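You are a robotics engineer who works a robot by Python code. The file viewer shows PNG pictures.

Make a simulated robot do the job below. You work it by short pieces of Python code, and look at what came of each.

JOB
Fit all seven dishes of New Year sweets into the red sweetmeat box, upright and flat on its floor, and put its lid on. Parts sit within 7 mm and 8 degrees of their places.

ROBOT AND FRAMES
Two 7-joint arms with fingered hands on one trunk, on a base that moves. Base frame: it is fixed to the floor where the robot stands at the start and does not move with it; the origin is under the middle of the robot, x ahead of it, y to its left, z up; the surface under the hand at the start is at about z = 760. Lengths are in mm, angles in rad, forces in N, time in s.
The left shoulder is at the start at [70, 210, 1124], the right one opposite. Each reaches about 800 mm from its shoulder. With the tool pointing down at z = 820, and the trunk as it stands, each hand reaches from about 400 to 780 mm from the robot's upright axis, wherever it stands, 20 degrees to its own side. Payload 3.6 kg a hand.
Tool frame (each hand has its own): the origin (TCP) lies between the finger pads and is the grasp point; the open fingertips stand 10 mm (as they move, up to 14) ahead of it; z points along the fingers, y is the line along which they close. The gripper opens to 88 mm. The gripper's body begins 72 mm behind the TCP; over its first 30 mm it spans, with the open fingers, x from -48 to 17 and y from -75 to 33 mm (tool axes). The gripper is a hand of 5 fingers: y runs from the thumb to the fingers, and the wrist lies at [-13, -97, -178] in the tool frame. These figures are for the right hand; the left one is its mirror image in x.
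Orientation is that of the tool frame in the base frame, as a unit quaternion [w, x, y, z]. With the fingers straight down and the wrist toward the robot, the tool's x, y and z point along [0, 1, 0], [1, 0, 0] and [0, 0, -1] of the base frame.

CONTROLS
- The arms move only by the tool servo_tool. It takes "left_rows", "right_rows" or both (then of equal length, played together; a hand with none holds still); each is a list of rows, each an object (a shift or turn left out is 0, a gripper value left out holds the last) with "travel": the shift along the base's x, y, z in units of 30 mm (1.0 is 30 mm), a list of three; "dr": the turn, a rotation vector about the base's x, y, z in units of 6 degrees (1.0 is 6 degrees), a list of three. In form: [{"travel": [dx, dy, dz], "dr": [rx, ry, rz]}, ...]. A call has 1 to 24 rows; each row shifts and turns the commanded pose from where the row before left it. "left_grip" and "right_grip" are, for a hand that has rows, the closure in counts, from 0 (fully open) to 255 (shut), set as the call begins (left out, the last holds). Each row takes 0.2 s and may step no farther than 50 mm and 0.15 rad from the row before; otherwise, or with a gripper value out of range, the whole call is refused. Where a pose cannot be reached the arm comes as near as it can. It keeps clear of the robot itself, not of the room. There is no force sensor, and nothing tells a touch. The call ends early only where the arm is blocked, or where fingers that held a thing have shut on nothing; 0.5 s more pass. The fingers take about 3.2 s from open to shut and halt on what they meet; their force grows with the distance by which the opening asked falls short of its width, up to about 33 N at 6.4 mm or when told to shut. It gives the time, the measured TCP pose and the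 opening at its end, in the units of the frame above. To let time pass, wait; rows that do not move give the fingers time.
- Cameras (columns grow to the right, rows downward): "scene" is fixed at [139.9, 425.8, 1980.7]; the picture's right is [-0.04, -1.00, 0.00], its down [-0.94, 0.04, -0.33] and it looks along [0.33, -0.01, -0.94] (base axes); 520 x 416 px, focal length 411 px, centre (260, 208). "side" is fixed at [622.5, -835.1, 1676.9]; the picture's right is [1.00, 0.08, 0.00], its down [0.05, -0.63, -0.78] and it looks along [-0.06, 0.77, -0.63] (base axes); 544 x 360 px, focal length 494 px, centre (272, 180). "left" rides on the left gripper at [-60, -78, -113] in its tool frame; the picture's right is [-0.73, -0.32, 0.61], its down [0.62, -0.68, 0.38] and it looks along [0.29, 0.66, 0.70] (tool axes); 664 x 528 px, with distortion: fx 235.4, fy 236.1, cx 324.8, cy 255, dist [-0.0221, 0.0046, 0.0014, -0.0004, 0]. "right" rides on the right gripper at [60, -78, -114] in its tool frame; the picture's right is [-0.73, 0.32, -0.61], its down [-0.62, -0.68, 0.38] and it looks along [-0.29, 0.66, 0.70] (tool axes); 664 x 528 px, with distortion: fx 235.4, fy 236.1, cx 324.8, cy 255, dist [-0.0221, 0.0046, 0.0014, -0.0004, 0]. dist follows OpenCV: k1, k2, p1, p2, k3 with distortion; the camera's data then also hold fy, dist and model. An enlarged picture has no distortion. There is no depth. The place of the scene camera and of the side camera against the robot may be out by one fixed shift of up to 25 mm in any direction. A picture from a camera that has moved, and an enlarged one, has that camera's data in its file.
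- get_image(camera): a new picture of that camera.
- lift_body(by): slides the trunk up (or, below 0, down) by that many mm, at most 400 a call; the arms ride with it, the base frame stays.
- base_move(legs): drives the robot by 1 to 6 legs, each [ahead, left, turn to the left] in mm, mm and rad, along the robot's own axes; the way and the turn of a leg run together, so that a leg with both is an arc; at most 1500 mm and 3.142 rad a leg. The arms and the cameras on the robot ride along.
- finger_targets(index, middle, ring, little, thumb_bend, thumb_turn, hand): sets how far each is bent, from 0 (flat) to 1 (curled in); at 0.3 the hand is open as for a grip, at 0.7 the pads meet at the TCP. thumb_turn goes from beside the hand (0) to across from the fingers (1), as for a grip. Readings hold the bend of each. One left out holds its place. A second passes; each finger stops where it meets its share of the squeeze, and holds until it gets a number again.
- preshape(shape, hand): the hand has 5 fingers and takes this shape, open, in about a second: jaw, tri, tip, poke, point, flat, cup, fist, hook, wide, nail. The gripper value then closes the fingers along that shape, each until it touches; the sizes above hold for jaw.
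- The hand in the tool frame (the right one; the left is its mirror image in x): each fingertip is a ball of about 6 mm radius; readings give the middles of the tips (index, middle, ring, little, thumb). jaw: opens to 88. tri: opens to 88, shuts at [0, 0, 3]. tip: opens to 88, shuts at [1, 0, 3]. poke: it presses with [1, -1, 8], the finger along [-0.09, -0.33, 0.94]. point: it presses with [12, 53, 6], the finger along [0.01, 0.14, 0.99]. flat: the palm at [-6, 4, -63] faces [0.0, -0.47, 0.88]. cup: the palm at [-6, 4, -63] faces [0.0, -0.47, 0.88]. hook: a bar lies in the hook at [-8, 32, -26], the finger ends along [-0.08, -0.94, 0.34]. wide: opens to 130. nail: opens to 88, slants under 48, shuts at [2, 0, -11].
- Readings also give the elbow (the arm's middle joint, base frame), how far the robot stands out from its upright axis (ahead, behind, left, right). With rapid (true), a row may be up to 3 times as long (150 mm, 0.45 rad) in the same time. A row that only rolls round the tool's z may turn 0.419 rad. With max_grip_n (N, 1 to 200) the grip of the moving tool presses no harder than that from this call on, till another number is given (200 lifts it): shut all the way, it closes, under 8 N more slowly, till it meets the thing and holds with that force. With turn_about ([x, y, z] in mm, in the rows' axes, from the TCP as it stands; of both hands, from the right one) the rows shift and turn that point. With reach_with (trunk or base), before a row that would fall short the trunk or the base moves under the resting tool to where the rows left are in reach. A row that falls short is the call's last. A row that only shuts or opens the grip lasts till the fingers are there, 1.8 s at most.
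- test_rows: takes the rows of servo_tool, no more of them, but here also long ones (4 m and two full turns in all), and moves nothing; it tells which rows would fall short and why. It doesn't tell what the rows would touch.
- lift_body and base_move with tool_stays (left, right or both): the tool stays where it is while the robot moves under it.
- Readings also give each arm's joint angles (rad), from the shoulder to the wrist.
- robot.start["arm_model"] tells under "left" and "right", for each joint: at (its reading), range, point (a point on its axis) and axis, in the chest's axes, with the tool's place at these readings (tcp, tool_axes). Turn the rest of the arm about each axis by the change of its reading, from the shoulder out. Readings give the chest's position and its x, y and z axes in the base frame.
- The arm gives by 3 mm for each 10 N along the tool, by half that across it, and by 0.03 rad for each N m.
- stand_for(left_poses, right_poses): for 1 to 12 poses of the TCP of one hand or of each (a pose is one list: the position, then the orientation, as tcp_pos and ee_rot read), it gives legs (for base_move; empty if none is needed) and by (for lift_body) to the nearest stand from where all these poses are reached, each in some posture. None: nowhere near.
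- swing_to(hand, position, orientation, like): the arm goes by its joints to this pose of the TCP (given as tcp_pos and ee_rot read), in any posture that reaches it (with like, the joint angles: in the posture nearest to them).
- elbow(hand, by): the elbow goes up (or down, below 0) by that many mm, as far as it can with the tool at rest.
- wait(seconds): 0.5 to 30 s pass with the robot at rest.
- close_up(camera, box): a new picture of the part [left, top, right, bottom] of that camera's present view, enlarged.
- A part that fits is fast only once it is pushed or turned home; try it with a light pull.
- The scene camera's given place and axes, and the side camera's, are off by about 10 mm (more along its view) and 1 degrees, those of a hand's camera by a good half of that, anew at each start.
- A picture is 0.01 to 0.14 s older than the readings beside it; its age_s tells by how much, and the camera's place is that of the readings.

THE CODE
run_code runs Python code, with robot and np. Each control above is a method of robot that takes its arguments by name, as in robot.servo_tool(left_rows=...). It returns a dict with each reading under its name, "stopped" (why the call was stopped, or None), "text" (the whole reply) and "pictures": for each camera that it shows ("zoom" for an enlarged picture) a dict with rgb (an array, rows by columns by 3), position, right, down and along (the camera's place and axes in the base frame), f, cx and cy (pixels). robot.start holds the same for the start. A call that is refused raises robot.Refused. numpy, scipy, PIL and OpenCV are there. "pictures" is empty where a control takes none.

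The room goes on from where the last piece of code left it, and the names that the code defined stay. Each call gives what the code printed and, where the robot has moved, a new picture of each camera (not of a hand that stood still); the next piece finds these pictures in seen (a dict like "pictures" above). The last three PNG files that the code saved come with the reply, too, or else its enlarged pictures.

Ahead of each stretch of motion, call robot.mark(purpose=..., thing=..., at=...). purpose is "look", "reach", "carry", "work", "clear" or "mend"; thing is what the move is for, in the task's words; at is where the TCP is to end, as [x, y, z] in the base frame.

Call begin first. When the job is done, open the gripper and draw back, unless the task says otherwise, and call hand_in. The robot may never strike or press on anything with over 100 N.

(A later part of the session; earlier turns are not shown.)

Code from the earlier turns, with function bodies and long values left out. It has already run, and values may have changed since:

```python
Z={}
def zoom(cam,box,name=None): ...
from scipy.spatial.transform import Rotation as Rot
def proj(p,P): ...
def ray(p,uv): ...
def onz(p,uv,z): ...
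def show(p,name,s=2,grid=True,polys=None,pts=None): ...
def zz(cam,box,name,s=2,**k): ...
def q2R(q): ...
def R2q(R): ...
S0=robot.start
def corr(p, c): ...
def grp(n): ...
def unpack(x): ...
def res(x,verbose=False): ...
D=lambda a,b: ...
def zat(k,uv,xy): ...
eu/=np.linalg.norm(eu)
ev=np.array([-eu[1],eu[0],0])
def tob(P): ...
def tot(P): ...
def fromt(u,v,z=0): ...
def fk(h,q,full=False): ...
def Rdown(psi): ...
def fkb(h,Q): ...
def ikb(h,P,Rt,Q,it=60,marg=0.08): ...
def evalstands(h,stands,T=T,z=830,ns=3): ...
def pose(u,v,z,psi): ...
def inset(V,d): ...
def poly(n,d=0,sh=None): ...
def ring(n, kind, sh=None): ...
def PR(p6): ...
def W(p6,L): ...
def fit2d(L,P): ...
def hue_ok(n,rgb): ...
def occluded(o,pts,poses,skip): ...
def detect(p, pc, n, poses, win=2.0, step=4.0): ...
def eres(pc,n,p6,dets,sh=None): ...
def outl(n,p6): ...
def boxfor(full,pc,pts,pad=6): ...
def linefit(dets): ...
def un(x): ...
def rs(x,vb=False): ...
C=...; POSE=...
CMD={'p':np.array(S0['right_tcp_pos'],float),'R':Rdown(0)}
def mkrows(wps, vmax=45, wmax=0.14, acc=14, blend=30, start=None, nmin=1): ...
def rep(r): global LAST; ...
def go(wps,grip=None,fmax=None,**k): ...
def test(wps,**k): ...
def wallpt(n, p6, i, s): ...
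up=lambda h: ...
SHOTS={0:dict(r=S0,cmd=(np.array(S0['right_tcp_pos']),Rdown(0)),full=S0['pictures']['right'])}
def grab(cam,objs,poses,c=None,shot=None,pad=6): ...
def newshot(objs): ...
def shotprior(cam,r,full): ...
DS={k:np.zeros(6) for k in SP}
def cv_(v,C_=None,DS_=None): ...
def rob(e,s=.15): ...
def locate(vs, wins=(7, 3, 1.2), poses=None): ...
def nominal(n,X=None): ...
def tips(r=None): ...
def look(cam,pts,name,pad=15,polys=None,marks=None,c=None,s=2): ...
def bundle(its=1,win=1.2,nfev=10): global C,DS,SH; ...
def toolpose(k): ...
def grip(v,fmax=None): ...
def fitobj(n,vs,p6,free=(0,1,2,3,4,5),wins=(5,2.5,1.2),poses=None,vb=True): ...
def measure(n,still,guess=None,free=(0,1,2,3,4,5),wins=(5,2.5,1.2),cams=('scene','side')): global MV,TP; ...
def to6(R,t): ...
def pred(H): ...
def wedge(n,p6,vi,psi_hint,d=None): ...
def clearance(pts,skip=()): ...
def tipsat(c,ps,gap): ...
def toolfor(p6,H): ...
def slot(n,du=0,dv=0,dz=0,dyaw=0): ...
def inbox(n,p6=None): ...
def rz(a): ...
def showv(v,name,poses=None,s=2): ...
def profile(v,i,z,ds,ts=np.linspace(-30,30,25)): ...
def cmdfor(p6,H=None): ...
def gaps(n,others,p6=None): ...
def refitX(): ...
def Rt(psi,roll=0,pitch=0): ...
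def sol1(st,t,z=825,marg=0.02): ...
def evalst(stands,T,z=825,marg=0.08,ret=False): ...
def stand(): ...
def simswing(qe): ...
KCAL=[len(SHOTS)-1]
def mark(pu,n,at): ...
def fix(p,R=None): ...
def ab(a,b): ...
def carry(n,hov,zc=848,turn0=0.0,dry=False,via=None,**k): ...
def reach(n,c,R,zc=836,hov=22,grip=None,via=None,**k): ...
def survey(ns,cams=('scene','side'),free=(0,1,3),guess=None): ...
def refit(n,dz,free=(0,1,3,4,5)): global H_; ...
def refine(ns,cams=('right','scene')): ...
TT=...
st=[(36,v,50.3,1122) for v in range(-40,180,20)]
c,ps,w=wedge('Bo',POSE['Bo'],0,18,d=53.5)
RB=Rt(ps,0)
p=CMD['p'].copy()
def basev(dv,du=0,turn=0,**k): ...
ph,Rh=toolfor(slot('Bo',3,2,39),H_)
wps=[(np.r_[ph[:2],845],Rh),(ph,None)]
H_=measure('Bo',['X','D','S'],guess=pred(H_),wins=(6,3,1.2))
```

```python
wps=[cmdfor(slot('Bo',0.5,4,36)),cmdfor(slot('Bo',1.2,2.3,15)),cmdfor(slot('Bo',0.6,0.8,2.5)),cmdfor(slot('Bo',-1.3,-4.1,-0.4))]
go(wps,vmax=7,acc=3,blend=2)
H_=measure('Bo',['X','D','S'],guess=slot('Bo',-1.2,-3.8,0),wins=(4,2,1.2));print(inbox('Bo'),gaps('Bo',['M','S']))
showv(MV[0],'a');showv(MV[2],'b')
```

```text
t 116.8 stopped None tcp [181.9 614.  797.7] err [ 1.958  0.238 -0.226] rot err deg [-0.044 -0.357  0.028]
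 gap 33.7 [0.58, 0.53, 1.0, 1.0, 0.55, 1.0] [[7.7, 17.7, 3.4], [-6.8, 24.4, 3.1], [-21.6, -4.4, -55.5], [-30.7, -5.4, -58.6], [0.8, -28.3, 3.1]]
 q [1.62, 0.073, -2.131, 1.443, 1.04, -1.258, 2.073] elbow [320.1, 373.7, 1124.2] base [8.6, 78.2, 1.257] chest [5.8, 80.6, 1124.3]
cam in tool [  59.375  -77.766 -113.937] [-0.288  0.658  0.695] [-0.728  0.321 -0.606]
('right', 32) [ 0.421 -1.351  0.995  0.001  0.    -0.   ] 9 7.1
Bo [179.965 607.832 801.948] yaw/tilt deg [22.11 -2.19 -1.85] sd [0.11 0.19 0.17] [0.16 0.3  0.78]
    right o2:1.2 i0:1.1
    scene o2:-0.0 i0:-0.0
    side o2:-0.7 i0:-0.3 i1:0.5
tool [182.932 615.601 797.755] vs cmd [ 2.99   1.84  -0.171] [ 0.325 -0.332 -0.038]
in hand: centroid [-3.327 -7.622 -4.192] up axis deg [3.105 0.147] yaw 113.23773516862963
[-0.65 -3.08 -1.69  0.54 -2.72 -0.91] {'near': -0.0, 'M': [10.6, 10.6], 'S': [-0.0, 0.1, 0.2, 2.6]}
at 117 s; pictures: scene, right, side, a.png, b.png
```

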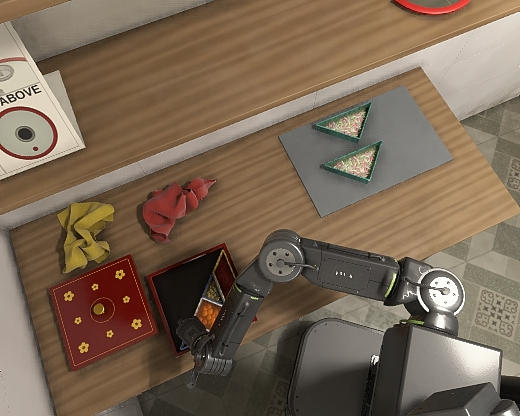

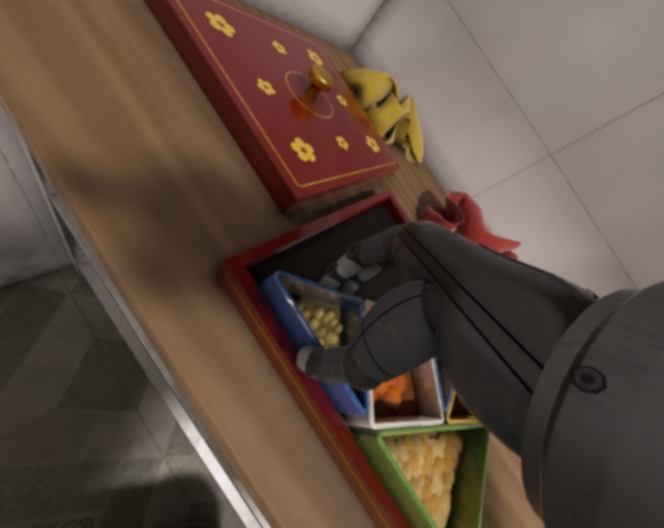

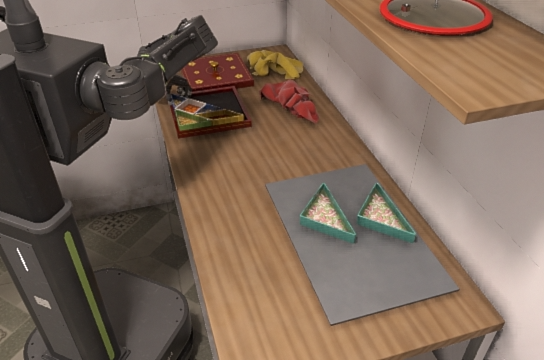

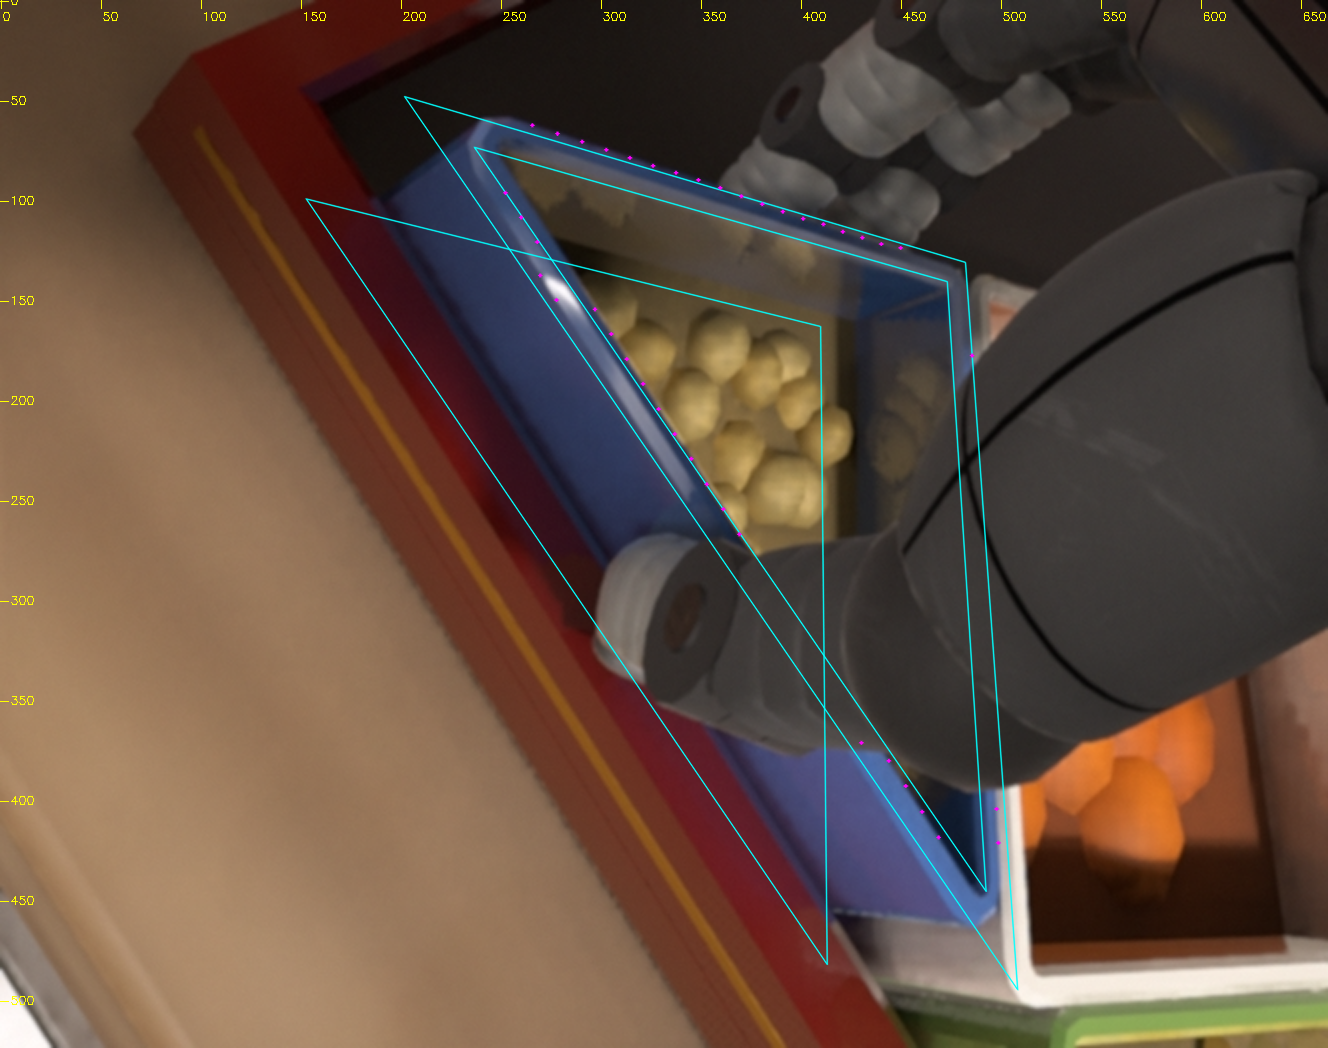

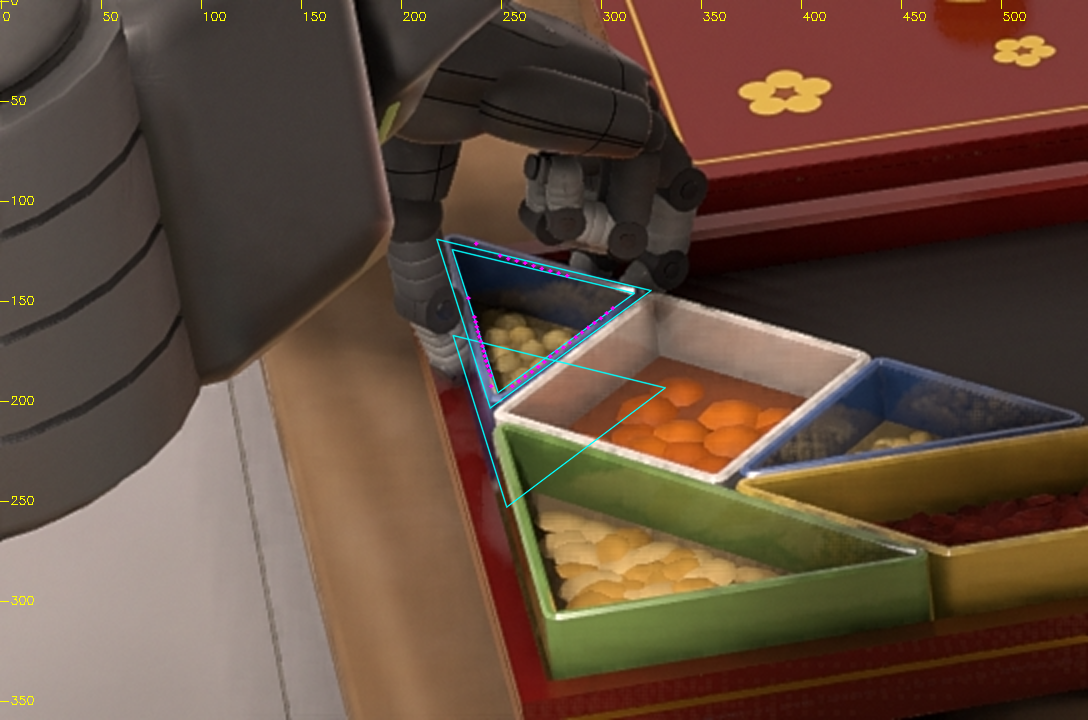

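```python
mark('clear','Bo',CMD['p']+up(40))
grip(92)
c,ps,w=wedge('Ll',POSE['Ll'],0,23,d=86);RL=Rt(ps,-4);c=c+1.5*RL[:,1]
print(w,clearance(tipsat(c,ps,87)),clearance(tipsat(c,ps,87),['Ll']))
if reach('Ll',c,RL,grip=0,zc=838,via=[(fromt(630,170,838),None)]):
    survey(['X','M','S','Bi','P','Bo'])
    H_=measure('Ll',['Lf','X'],free=(0,1,3))
    look('scene',np.vstack(outl('X',POSE['X'])),'a',pad=3)
```

```text
t 118.3 stopped None tcp [181.9 613.5 797. ] err [ 1.958 -0.262 -0.926] rot err deg [ 0.168 -0.444  0.027]
 gap 56.1 [0.45, 0.44, 0.95, 0.97, 0.44, 0.99] [[7.8, 34.6, 2.5], [-6.7, 33.9, 3.3], [-21.2, -6.9, -46.8], [-30.3, -6.9, -51.7], [-0.4, -35.4, 2.7]]
 q [1.62, 0.073, -2.131, 1.445, 1.042, -1.258, 2.072] elbow [320.1, 373.7, 1124.2] base [8.6, 78.2, 1.257] chest [5.9, 80.4, 1124.3]
71.24473272817235 [('Ll', 5.8), ('Ll', 11.2), ('Ll', 5.9)] [('Lf', 34.2), ('Lf', 21.1), ('Lf', 103.0)]
every row is in reach
t 123.3 stopped None tcp [699.   80.4 821.7] err [ 1.951  0.217 -0.133] rot err deg [-0.135 -0.167  0.052]
 gap 82.7 [0.31, 0.3, 0.95, 0.96, 0.33, 0.97] [[7.2, 48.1, 2.6], [-7.2, 48.7, 2.6], [-21.1, -4.2, -47.4], [-31.0, -7.2, -52.3], [0.7, -50.2, 1.4]]
 q [1.573, 2.244, -1.974, 1.763, 1.356, -0.534, 0.082] elbow [420.9, -160.5, 1111.1] base [8.6, 78.2, 1.257] chest [7.1, 79.5, 1124.7]
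X [284.872 593.496 785.707] yaw/tilt deg [21.54  0.    0.  ] sd [0.07 0.07 0.  ] [0.04 0.   0.  ]
    scene o0:-0.0 o2:-0.0 o3:-0.0
    side o0:0.1 o1:-0.1 o2:0.1 o3:-0.0
M [242.73  497.006 803.642] yaw/tilt deg [21.6  0.   0. ] sd [0.11 0.12 0.  ] [0.12 0.   0.  ]
    scene o1:0.2 i2:0.1
    side o1:-0.2 i0:-0.1 i2:-0.1
S [233.308 570.243 803.642] yaw/tilt deg [22.01  0.    0.  ] sd [0.1  0.08 0.  ] [0.22 0.   0.  ]
    scene o0:-0.0 o3:0.2 i2:-0.2
    side o0:0.3 o1:0.1 i2:0.4 i3:0.2
Bi [297.06  557.594 803.642] yaw/tilt deg [22.01  0.    0.  ] sd [0.12 0.12 0.  ] [0.27 0.   0.  ]
    scene o2:-0.2 i0:0.0
    side o0:-0.1 o2:0.2 i1:0.4
P [336.533 525.214 803.642] yaw/tilt deg [21.46  0.    0.  ] sd [0.18 0.08 0.  ] [0.1 0.  0. ]
    scene o1:-0.2 o2:-0.4 i3:-0.1
    side o1:0.1 o2:-0.1 i0:0.1 i3:0.3
Bo [179.874 606.898 803.642] yaw/tilt deg [22.  0.  0.] sd [0.09 0.15 0.  ] [0.17 0.   0.  ]
    scene o2:-0.2 i0:0.1
    side o2:0.3 i0:0.1 i1:0.1
M [-1.35 -0.99  0.    0.06  0.    0.  ] a,b [-1.65  0.25] {'near': -0.4, 'right': 0.0, 'S': [-0.2, 0.3, 1.1], 'Bi': [6.3], 'P': [-0.3, -0.1, 1.5], 'Bo': [9.6, 9.6]}
S [-1.54 -2.69  0.    0.46  0.    0.  ] a,b [-2.99 -0.81] {'near': 1.2, 'M': [-0.2, 0.3, 1.1], 'Bi': [0.2, 0.2, 0.2, 2.4], 'P': [2.7, 2.7], 'Bo': [0.1, 0.1, 0.1, 2.1]}
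Bi [-1.85 -1.23  0.    0.46  0.    0.  ] a,b [-2.18  0.44] {'M': [6.3], 'S': [0.2, 0.2, 0.2, 2.4], 'P': [-0.3, 0.3, 0.6, 2.3]}
P [-4.5  -0.04  0.   -0.08  0.    0.  ] a,b [-3.21  3.15] {'right': 0.9, 'M': [-0.3, -0.1, 1.5], 'S': [2.7, 2.7], 'Bi': [-0.3, 0.3, 0.6, 2.3]}
Bo [-1.14 -3.94  0.    0.46  0.    0.  ] a,b [-3.59 -1.98] {'near': -0.5, 'M': [9.6, 9.6], 'S': [0.1, 0.1, 0.1, 2.1]}
cam in tool [  57.374  -79.151 -112.955] [-0.289  0.657  0.696] [-0.725  0.324 -0.608]
('right', 33) [-1.154 -1.277 -6.061  0.006  0.005 -0.   ] 5 6.1
Ll [682.328 104.632 799.833] yaw/tilt deg [-67.95   0.     0.  ] sd [0.06 0.08 0.  ] [0.06 0.   0.  ]
    right o0:-0.8 b1:-1.2 b2:1.0
    scene o0:0.1 o2:0.0 i1:-0.1 b1:0.1
    side o0:0.1 o1:-0.2 i2:-0.0 b2:-0.1
tool [695.074  78.652 825.23 ] vs cmd [-1.975 -1.53   3.397] [ 0.175 -0.513  0.252]
in hand: centroid [29.227  9.03  23.38 ] up axis deg [-4.232  0.488] yaw -157.23247221039762
at 123 s; pictures: scene, right, side, a.png
```

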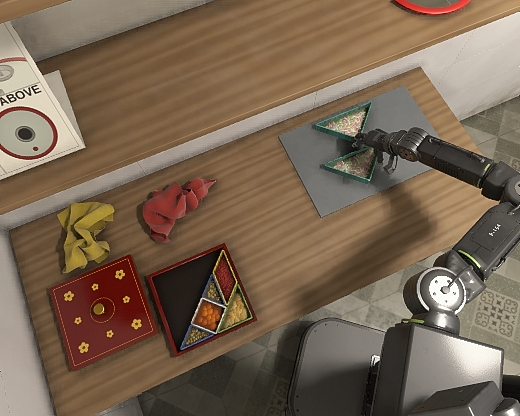

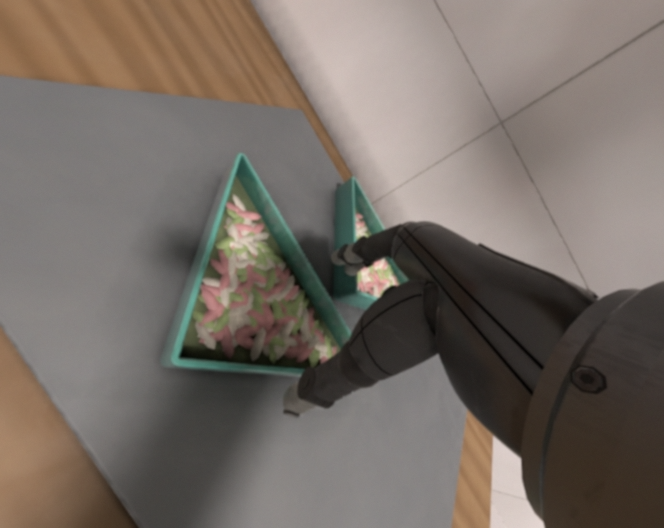

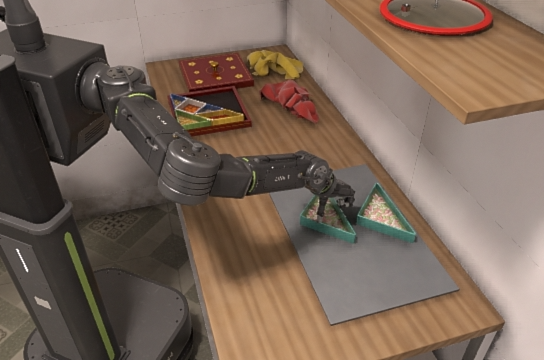

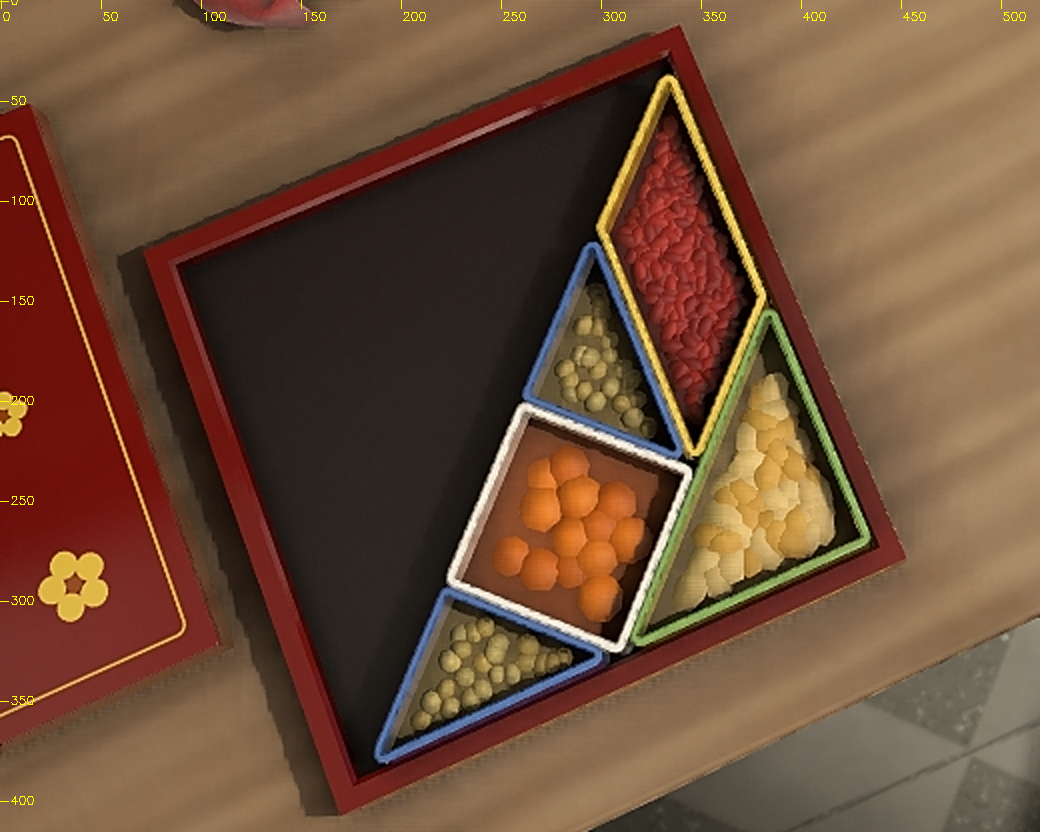

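```python
def reloc(extra=None):
    global TP
    k=len(SHOTS)-1;DS[('right',k)]=np.r_[shotprior('right',LAST,SHOTS[k]['full']),0,0,0]
    locate([MV[0]]+[v for v in SHOTS[k]['views'] if v['obj'] not in 'XD'],wins=(4,2,1.2));TP=toolpose(k);print('tool',TP[0],TP[0]-CMD['p'],TP[0]-LAST['right_tcp_pos'])
reloc()
assert np.linalg.norm(TP[0]-LAST['right_tcp_pos'])<2.5
c1,ps,w=wedge('Ll',POSE['Ll'],0,23,d=87);c1=c1+1.5*RL[:,1]
c2,ps,w=wedge('Ll',POSE['Ll'],0,23,d=99);c2=c2+1.8*RL[:,1]
print(clearance(tipsat(c2,ps,86)))
go([fix(c1+up(12),RL),fix(c1-up(5)),fix(c2-up(7))],vmax=10,acc=6,blend=4)
grip(255,fmax=22)
H_=measure('Ll',[],wins=(6,3,1.2))
showv(MV[0],'a');showv(MV[2],'b')
```

```text
('right', 33) [ 0.808 -1.508 -0.245  0.001 -0.001 -0.001] 8 8.4
tool [699.874  79.085 821.988] [ 2.825 -1.097  0.155] [ 0.874 -1.315  0.288]
[('Ll', 0.6), ('Ll', 6.0), ('Ll', 0.2)]
t 124.9 stopped None tcp [686.3  90.  792.9] err [ 0.972 -0.669  0.222] rot err deg [ 0.064 -0.288  0.244]
 gap 88.0 [0.3, 0.3, 0.95, 0.96, 0.33, 0.98] [[6.7, 49.1, 2.6], [-7.2, 48.7, 2.6], [-21.1, -4.2, -47.4], [-31.0, -7.2, -52.3], [-0.1, -51.0, 1.1]]
 q [1.611, 2.22, -2.079, 1.78, 1.206, -0.476, 0.227] elbow [423.6, -154.5, 1107.2] base [8.6, 78.2, 1.257] chest [6.9, 79.3, 1124.8]
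t 126.6 stopped None tcp [686.   90.  793.1] err [ 0.672 -0.669  0.422] rot err deg [ 0.02  -0.394  0.246]
 gap 79.1 [0.32, 0.4, 0.98, 0.99, 0.32, 0.98] [[5.8, 47.5, 3.1], [-7.2, 39.4, 4.3], [-20.4, -5.9, -49.6], [-31.2, -7.2, -55.4], [-1.1, -49.4, 1.6]]
 q [1.609, 2.22, -2.079, 1.782, 1.21, -0.476, 0.223] elbow [423.6, -154.5, 1107.2] base [8.6, 78.2, 1.257] chest [6.7, 79.3, 1124.8]
cam in tool [  58.699  -77.122 -113.936] [-0.288  0.656  0.697] [-0.727  0.324 -0.605]
Ll [677.521 108.288 799.726] yaw/tilt deg [-68.04  -0.68  -0.01] sd [0.09 0.08 0.14] [0.09 0.18 0.19]
    right o0:-1.6 i1:-1.5 i2:-0.6 b2:0.2
    scene o0:0.2 o2:-0.1 i1:0.1 b1:0.2
    side o0:0.3 o1:0.1 i2:-0.2 b2:-0.2
tool [686.2    90.057 792.852] vs cmd [ 0.872 -0.612  0.175] [ 0.157 -0.245  0.256]
in hand: centroid [18.564  6.643 -8.137] up axis deg [-3.431  0.696] yaw -157.34766306725464
at 127 s; pictures: scene, right, side, a.png, b.png
```

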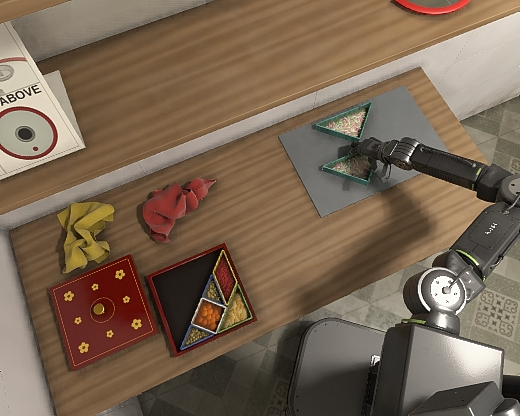

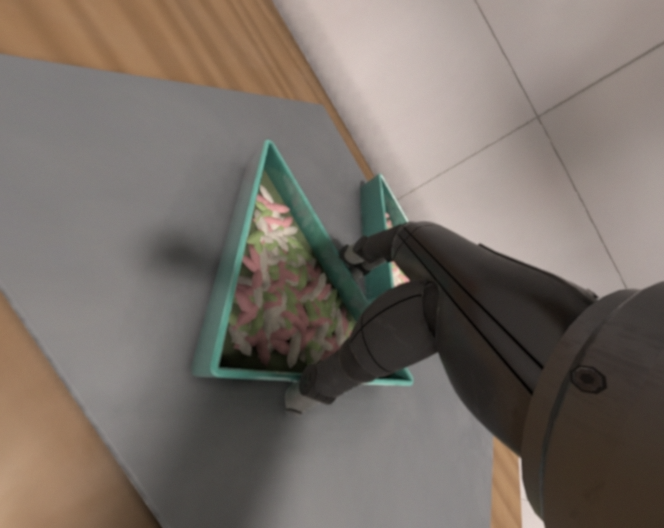

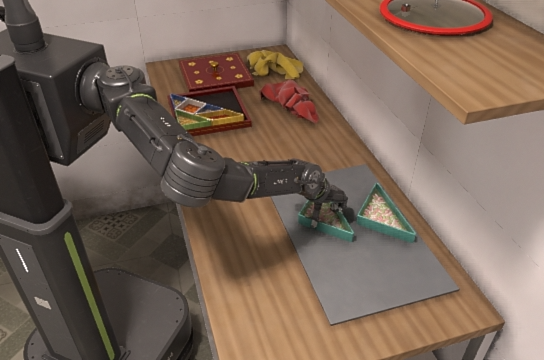

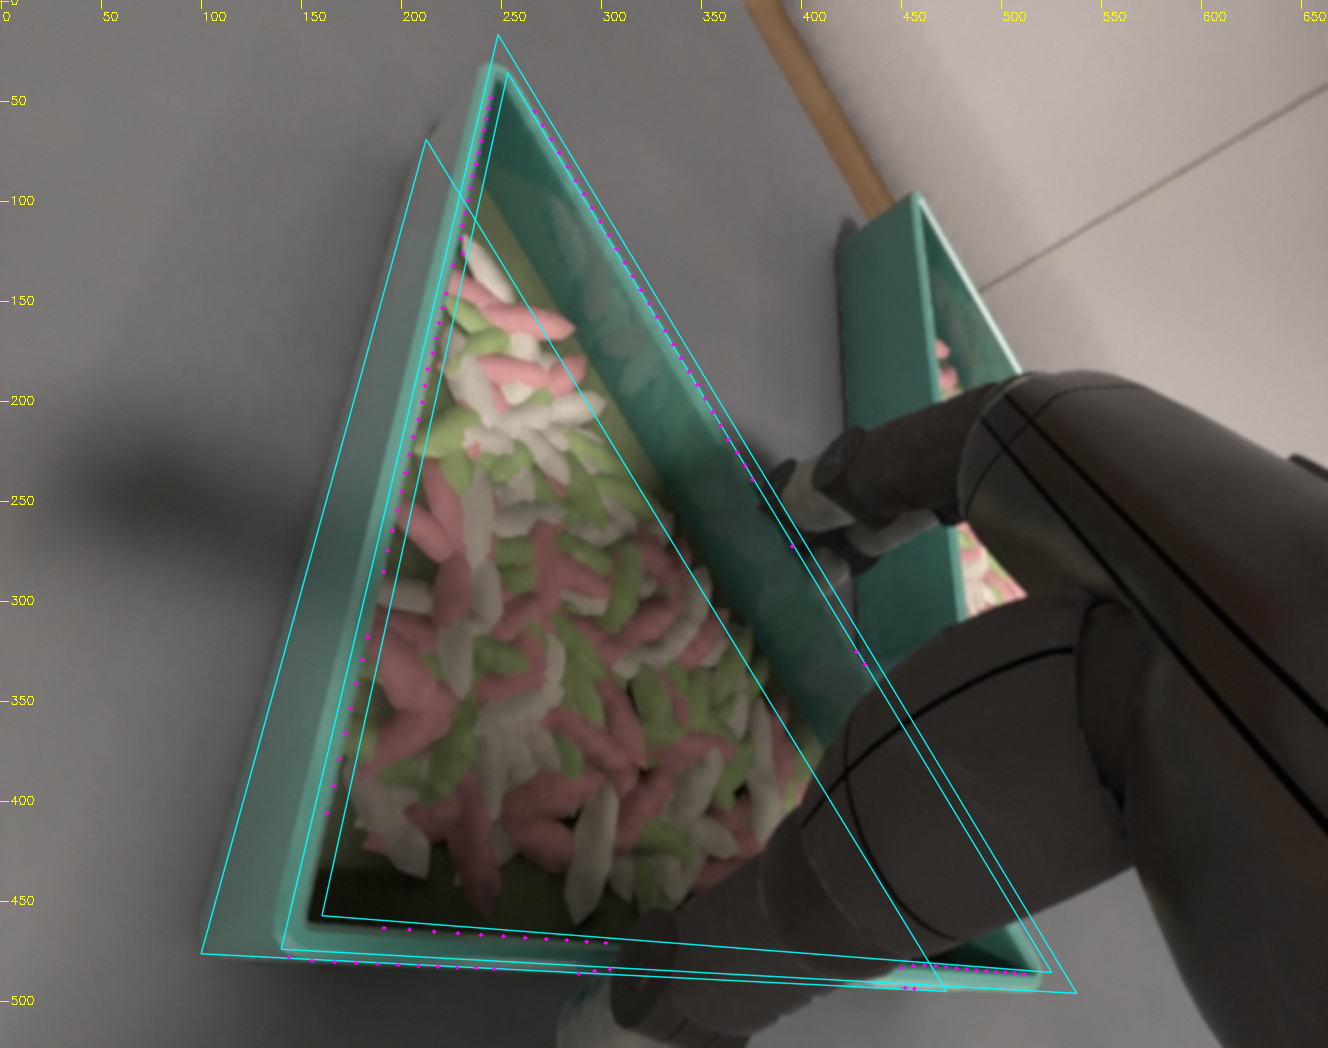

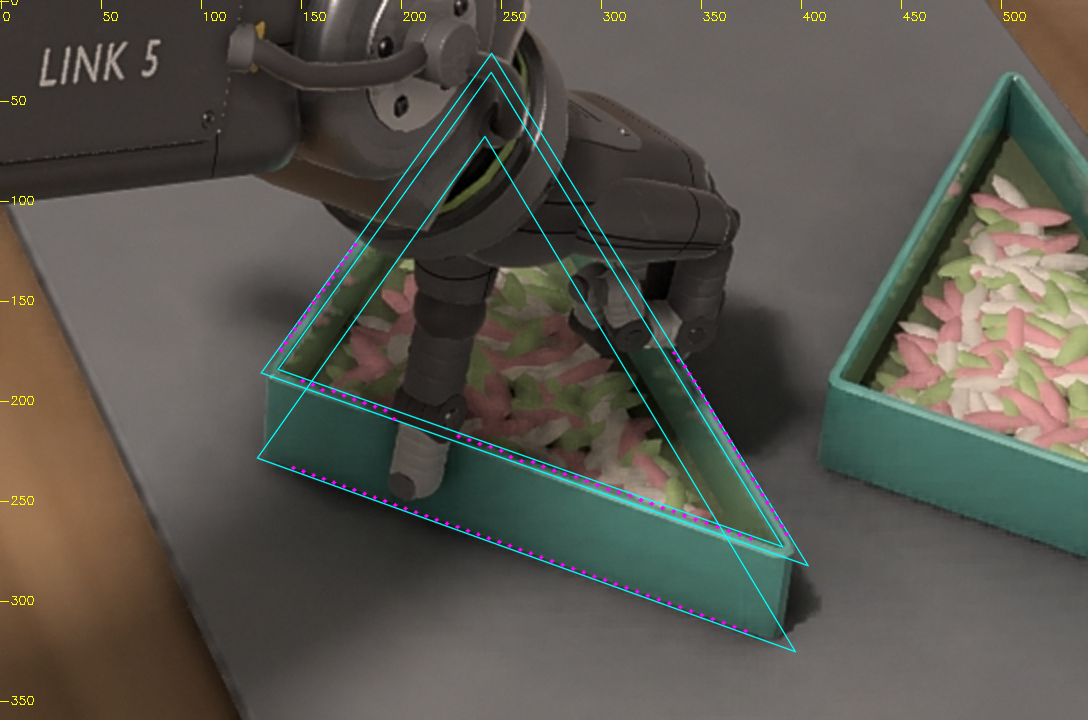

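```python
mark('carry','Ll',toolfor(slot('Ll',-4,1),H_)[0])
go([(CMD['p']+up(25),None)],vmax=15,acc=6)
H_=measure('Ll',['Lf'],guess=pred(H_),wins=(10,5,2.5,1.2))
showv(MV[0],'a');showv(MV[2],'b')
```

```text
t 128.1 stopped None tcp [687.1  89.8 816.9] err [ 1.772 -0.869 -0.778] rot err deg [-0.24  -0.409  0.346]
 gap 75.7 [0.33, 0.42, 1.0, 1.0, 0.34, 0.98] [[7.2, 44.6, 4.5], [-7.8, 36.2, 3.9], [-21.1, -4.4, -54.1], [-30.8, -5.5, -58.0], [-0.7, -47.2, 2.8]]
 q [1.585, 2.25, -1.99, 1.822, 1.251, -0.543, 0.192] elbow [420.0, -161.2, 1110.7] base [8.6, 78.2, 1.257] chest [7.4, 79.5, 1124.3]
cam in tool [  59.438  -77.903 -114.091] [-0.288  0.657  0.697] [-0.728  0.322 -0.605]
('right', 35) [ 0.756 -6.055  1.819  0.002  0.    -0.001] 3 1.1
Ll [675.848 109.622 817.523] yaw/tilt deg [-66.48  -8.71  -6.57] sd [0.09 0.09 0.11] [0.1  0.15 0.16]
    right o0:0.6 i1:-0.2
    scene o0:-0.1 o2:-0.0 i1:0.0 b1:-0.1
    side o0:-0.2 o1:-0.6 i2:0.2 b2:0.1
tool [688.816  95.811 818.212] vs cmd [3.488 5.142 0.535] [ 0.038 -0.325  0.37 ]
in hand: centroid [18.94   0.494 -0.653] up axis deg [6.731 1.64 ] yaw -158.84379492812295
at 128 s; pictures: scene, right, side, a.png, b.png
```

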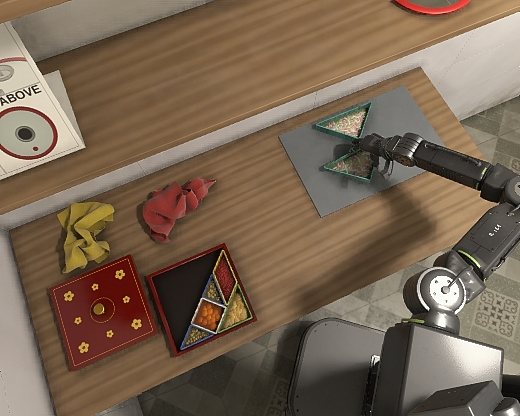

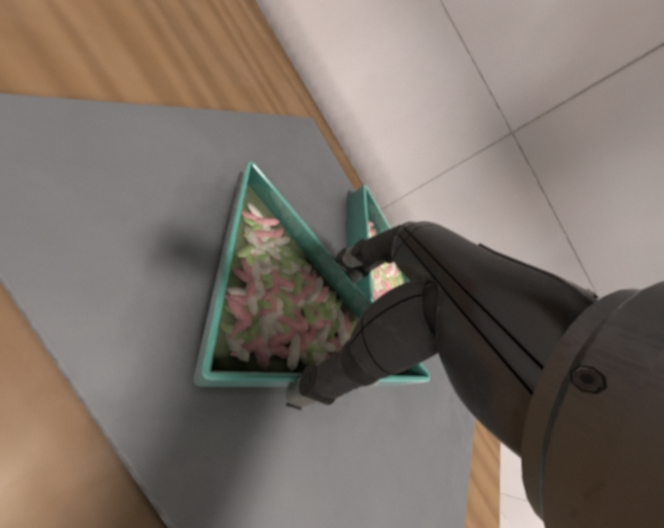

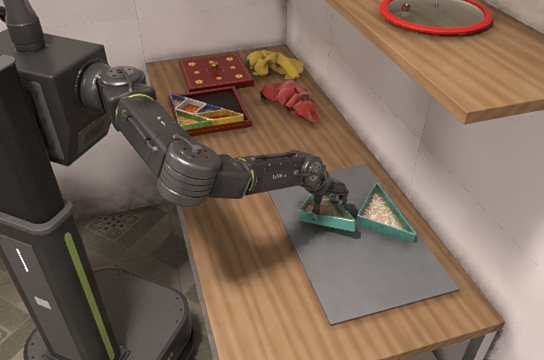

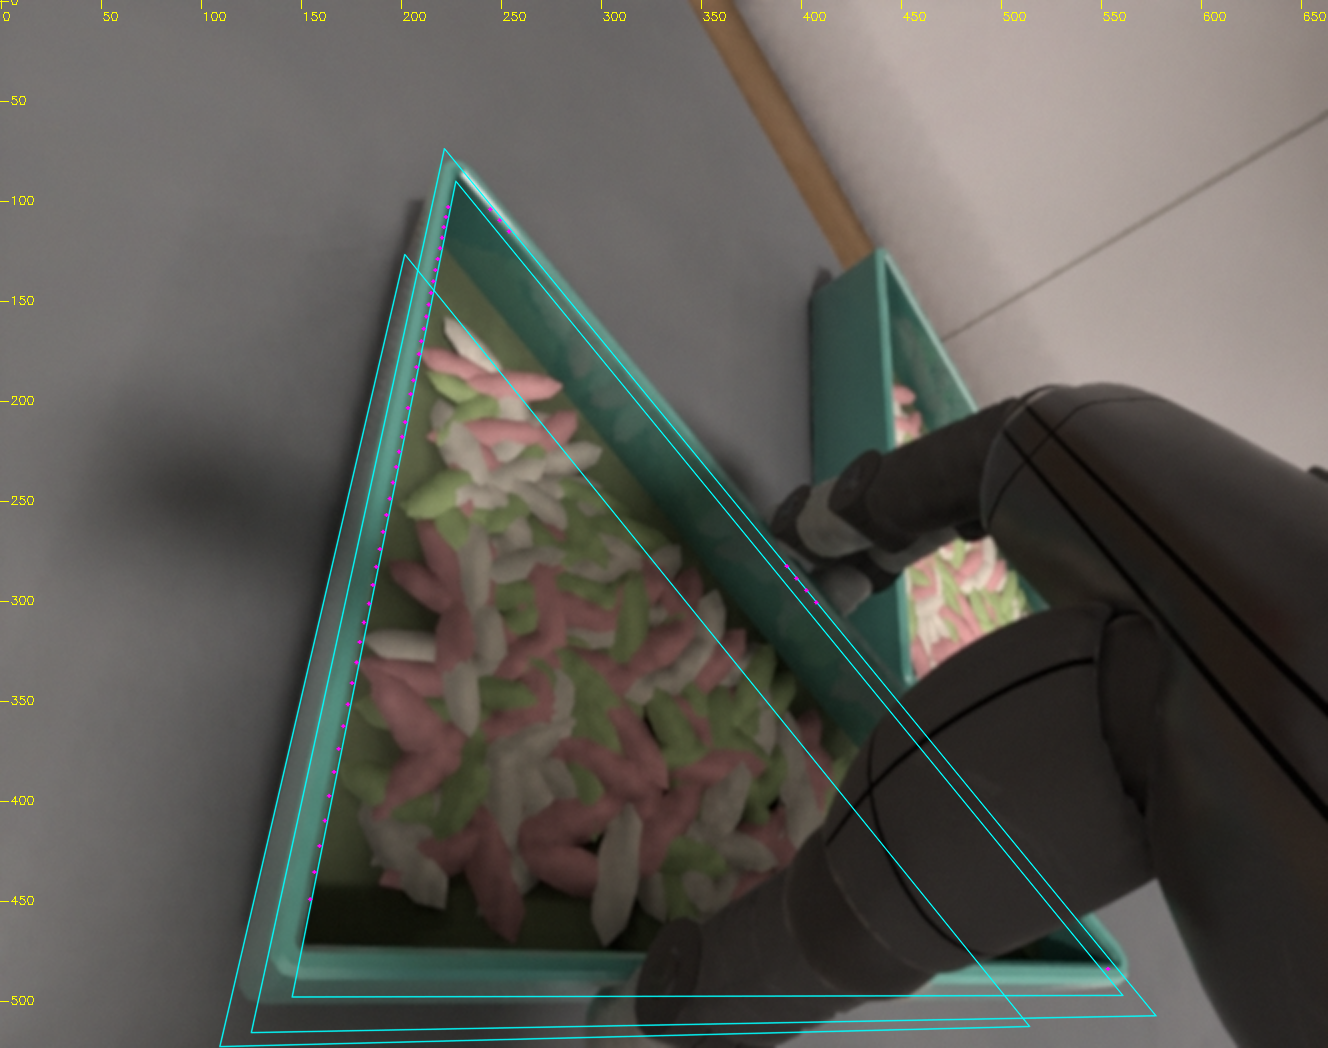

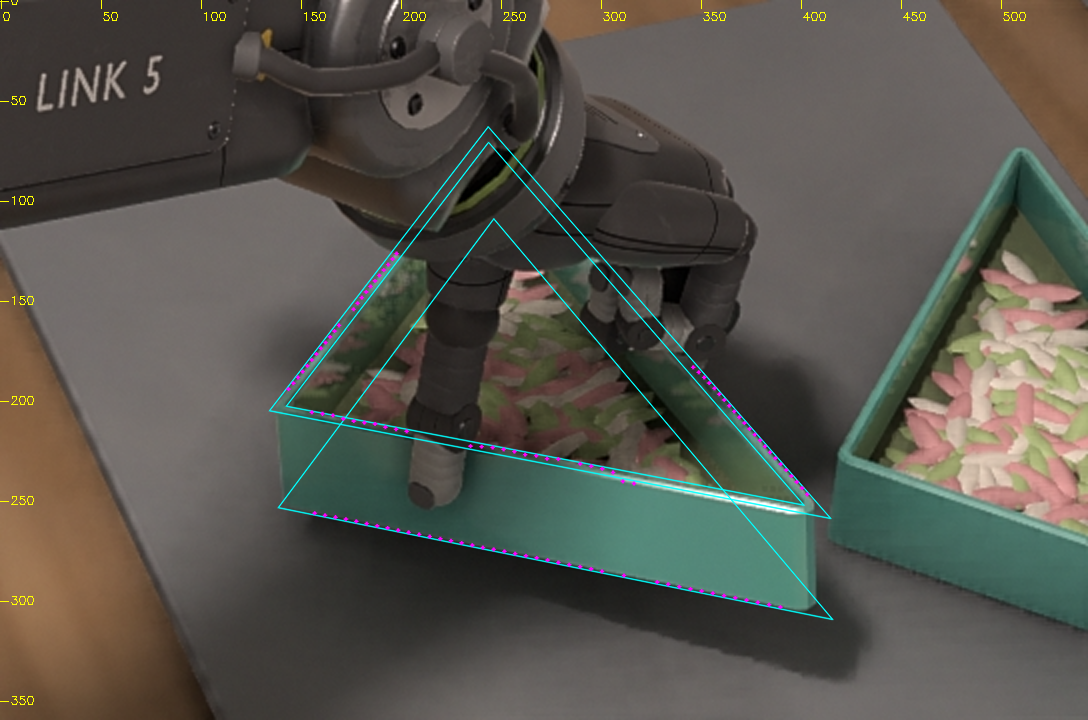

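```python
def intool(k,ci,uv,h,x):
    pc=corr(Z[k],C[ci]);R=q2R(S0[h+'_ee_rot']);o=R.T@(pc['position']-S0[h+'_tcp_pos']);d=R.T@ray(pc,np.array(uv)/2)[0];return np.round((o+d*(x-o[0])/d[0])[1:],1)
print('thumb IP',intool('d4',1,(238,400),'right',-7),'tip',intool('d4',1,(208,462),'right',0),'MCP',intool('d4',1,(287,245),'right',0),'pad',[intool('d4',1,uv,'right',0) for uv in [(305,295),(278,375),(252,432),(246,462)]])
print('L thumb IP',intool('d3',1,(368,177),'left',-7),'tip',intool('d3',1,(363,218),'left',0),'MCP',intool('d3',1,(398,80),'left',0))
print('index PIP',intool('d3',1,(643,147),'left',-17),'DIP',intool('d3',1,(673,211),'left',-13),'tip',intool('d3',1,(695,243),'left',-5))
print('middle PIP',intool('d3',1,(707,111),'left',0),'DIP',intool('d3',1,(716,190),'left',2))
print(robot.get_image(camera='side')['text'][:200])
look('side',tips(),'a',pad=14,marks=tips());look('right',tips(),'b',pad=25,marks=tips());look('scene',np.vstack(outl('Ll',POSE['Ll'])),'c',pad=5)
```

```text
thumb IP [-44.  -16.7] tip [-50.7   3.3] MCP [-35.5 -46.2] pad [array([-32.5, -35.5]), array([-37.6, -17.4]), array([-42.5,  -4.1]), array([-43.8,   2.8])]
L thumb IP [-45.3 -15.7] tip [-49.7   0.6] MCP [-35.4 -42.7]
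index PIP [ 37.9 -32.9] DIP [ 44.8 -11.6] tip [49.3  2. ]
middle PIP [ 54.  -36.7] DIP [ 55.1 -11.6]
taken
at 128 s; pictures: a.png, b.png, c.png
```

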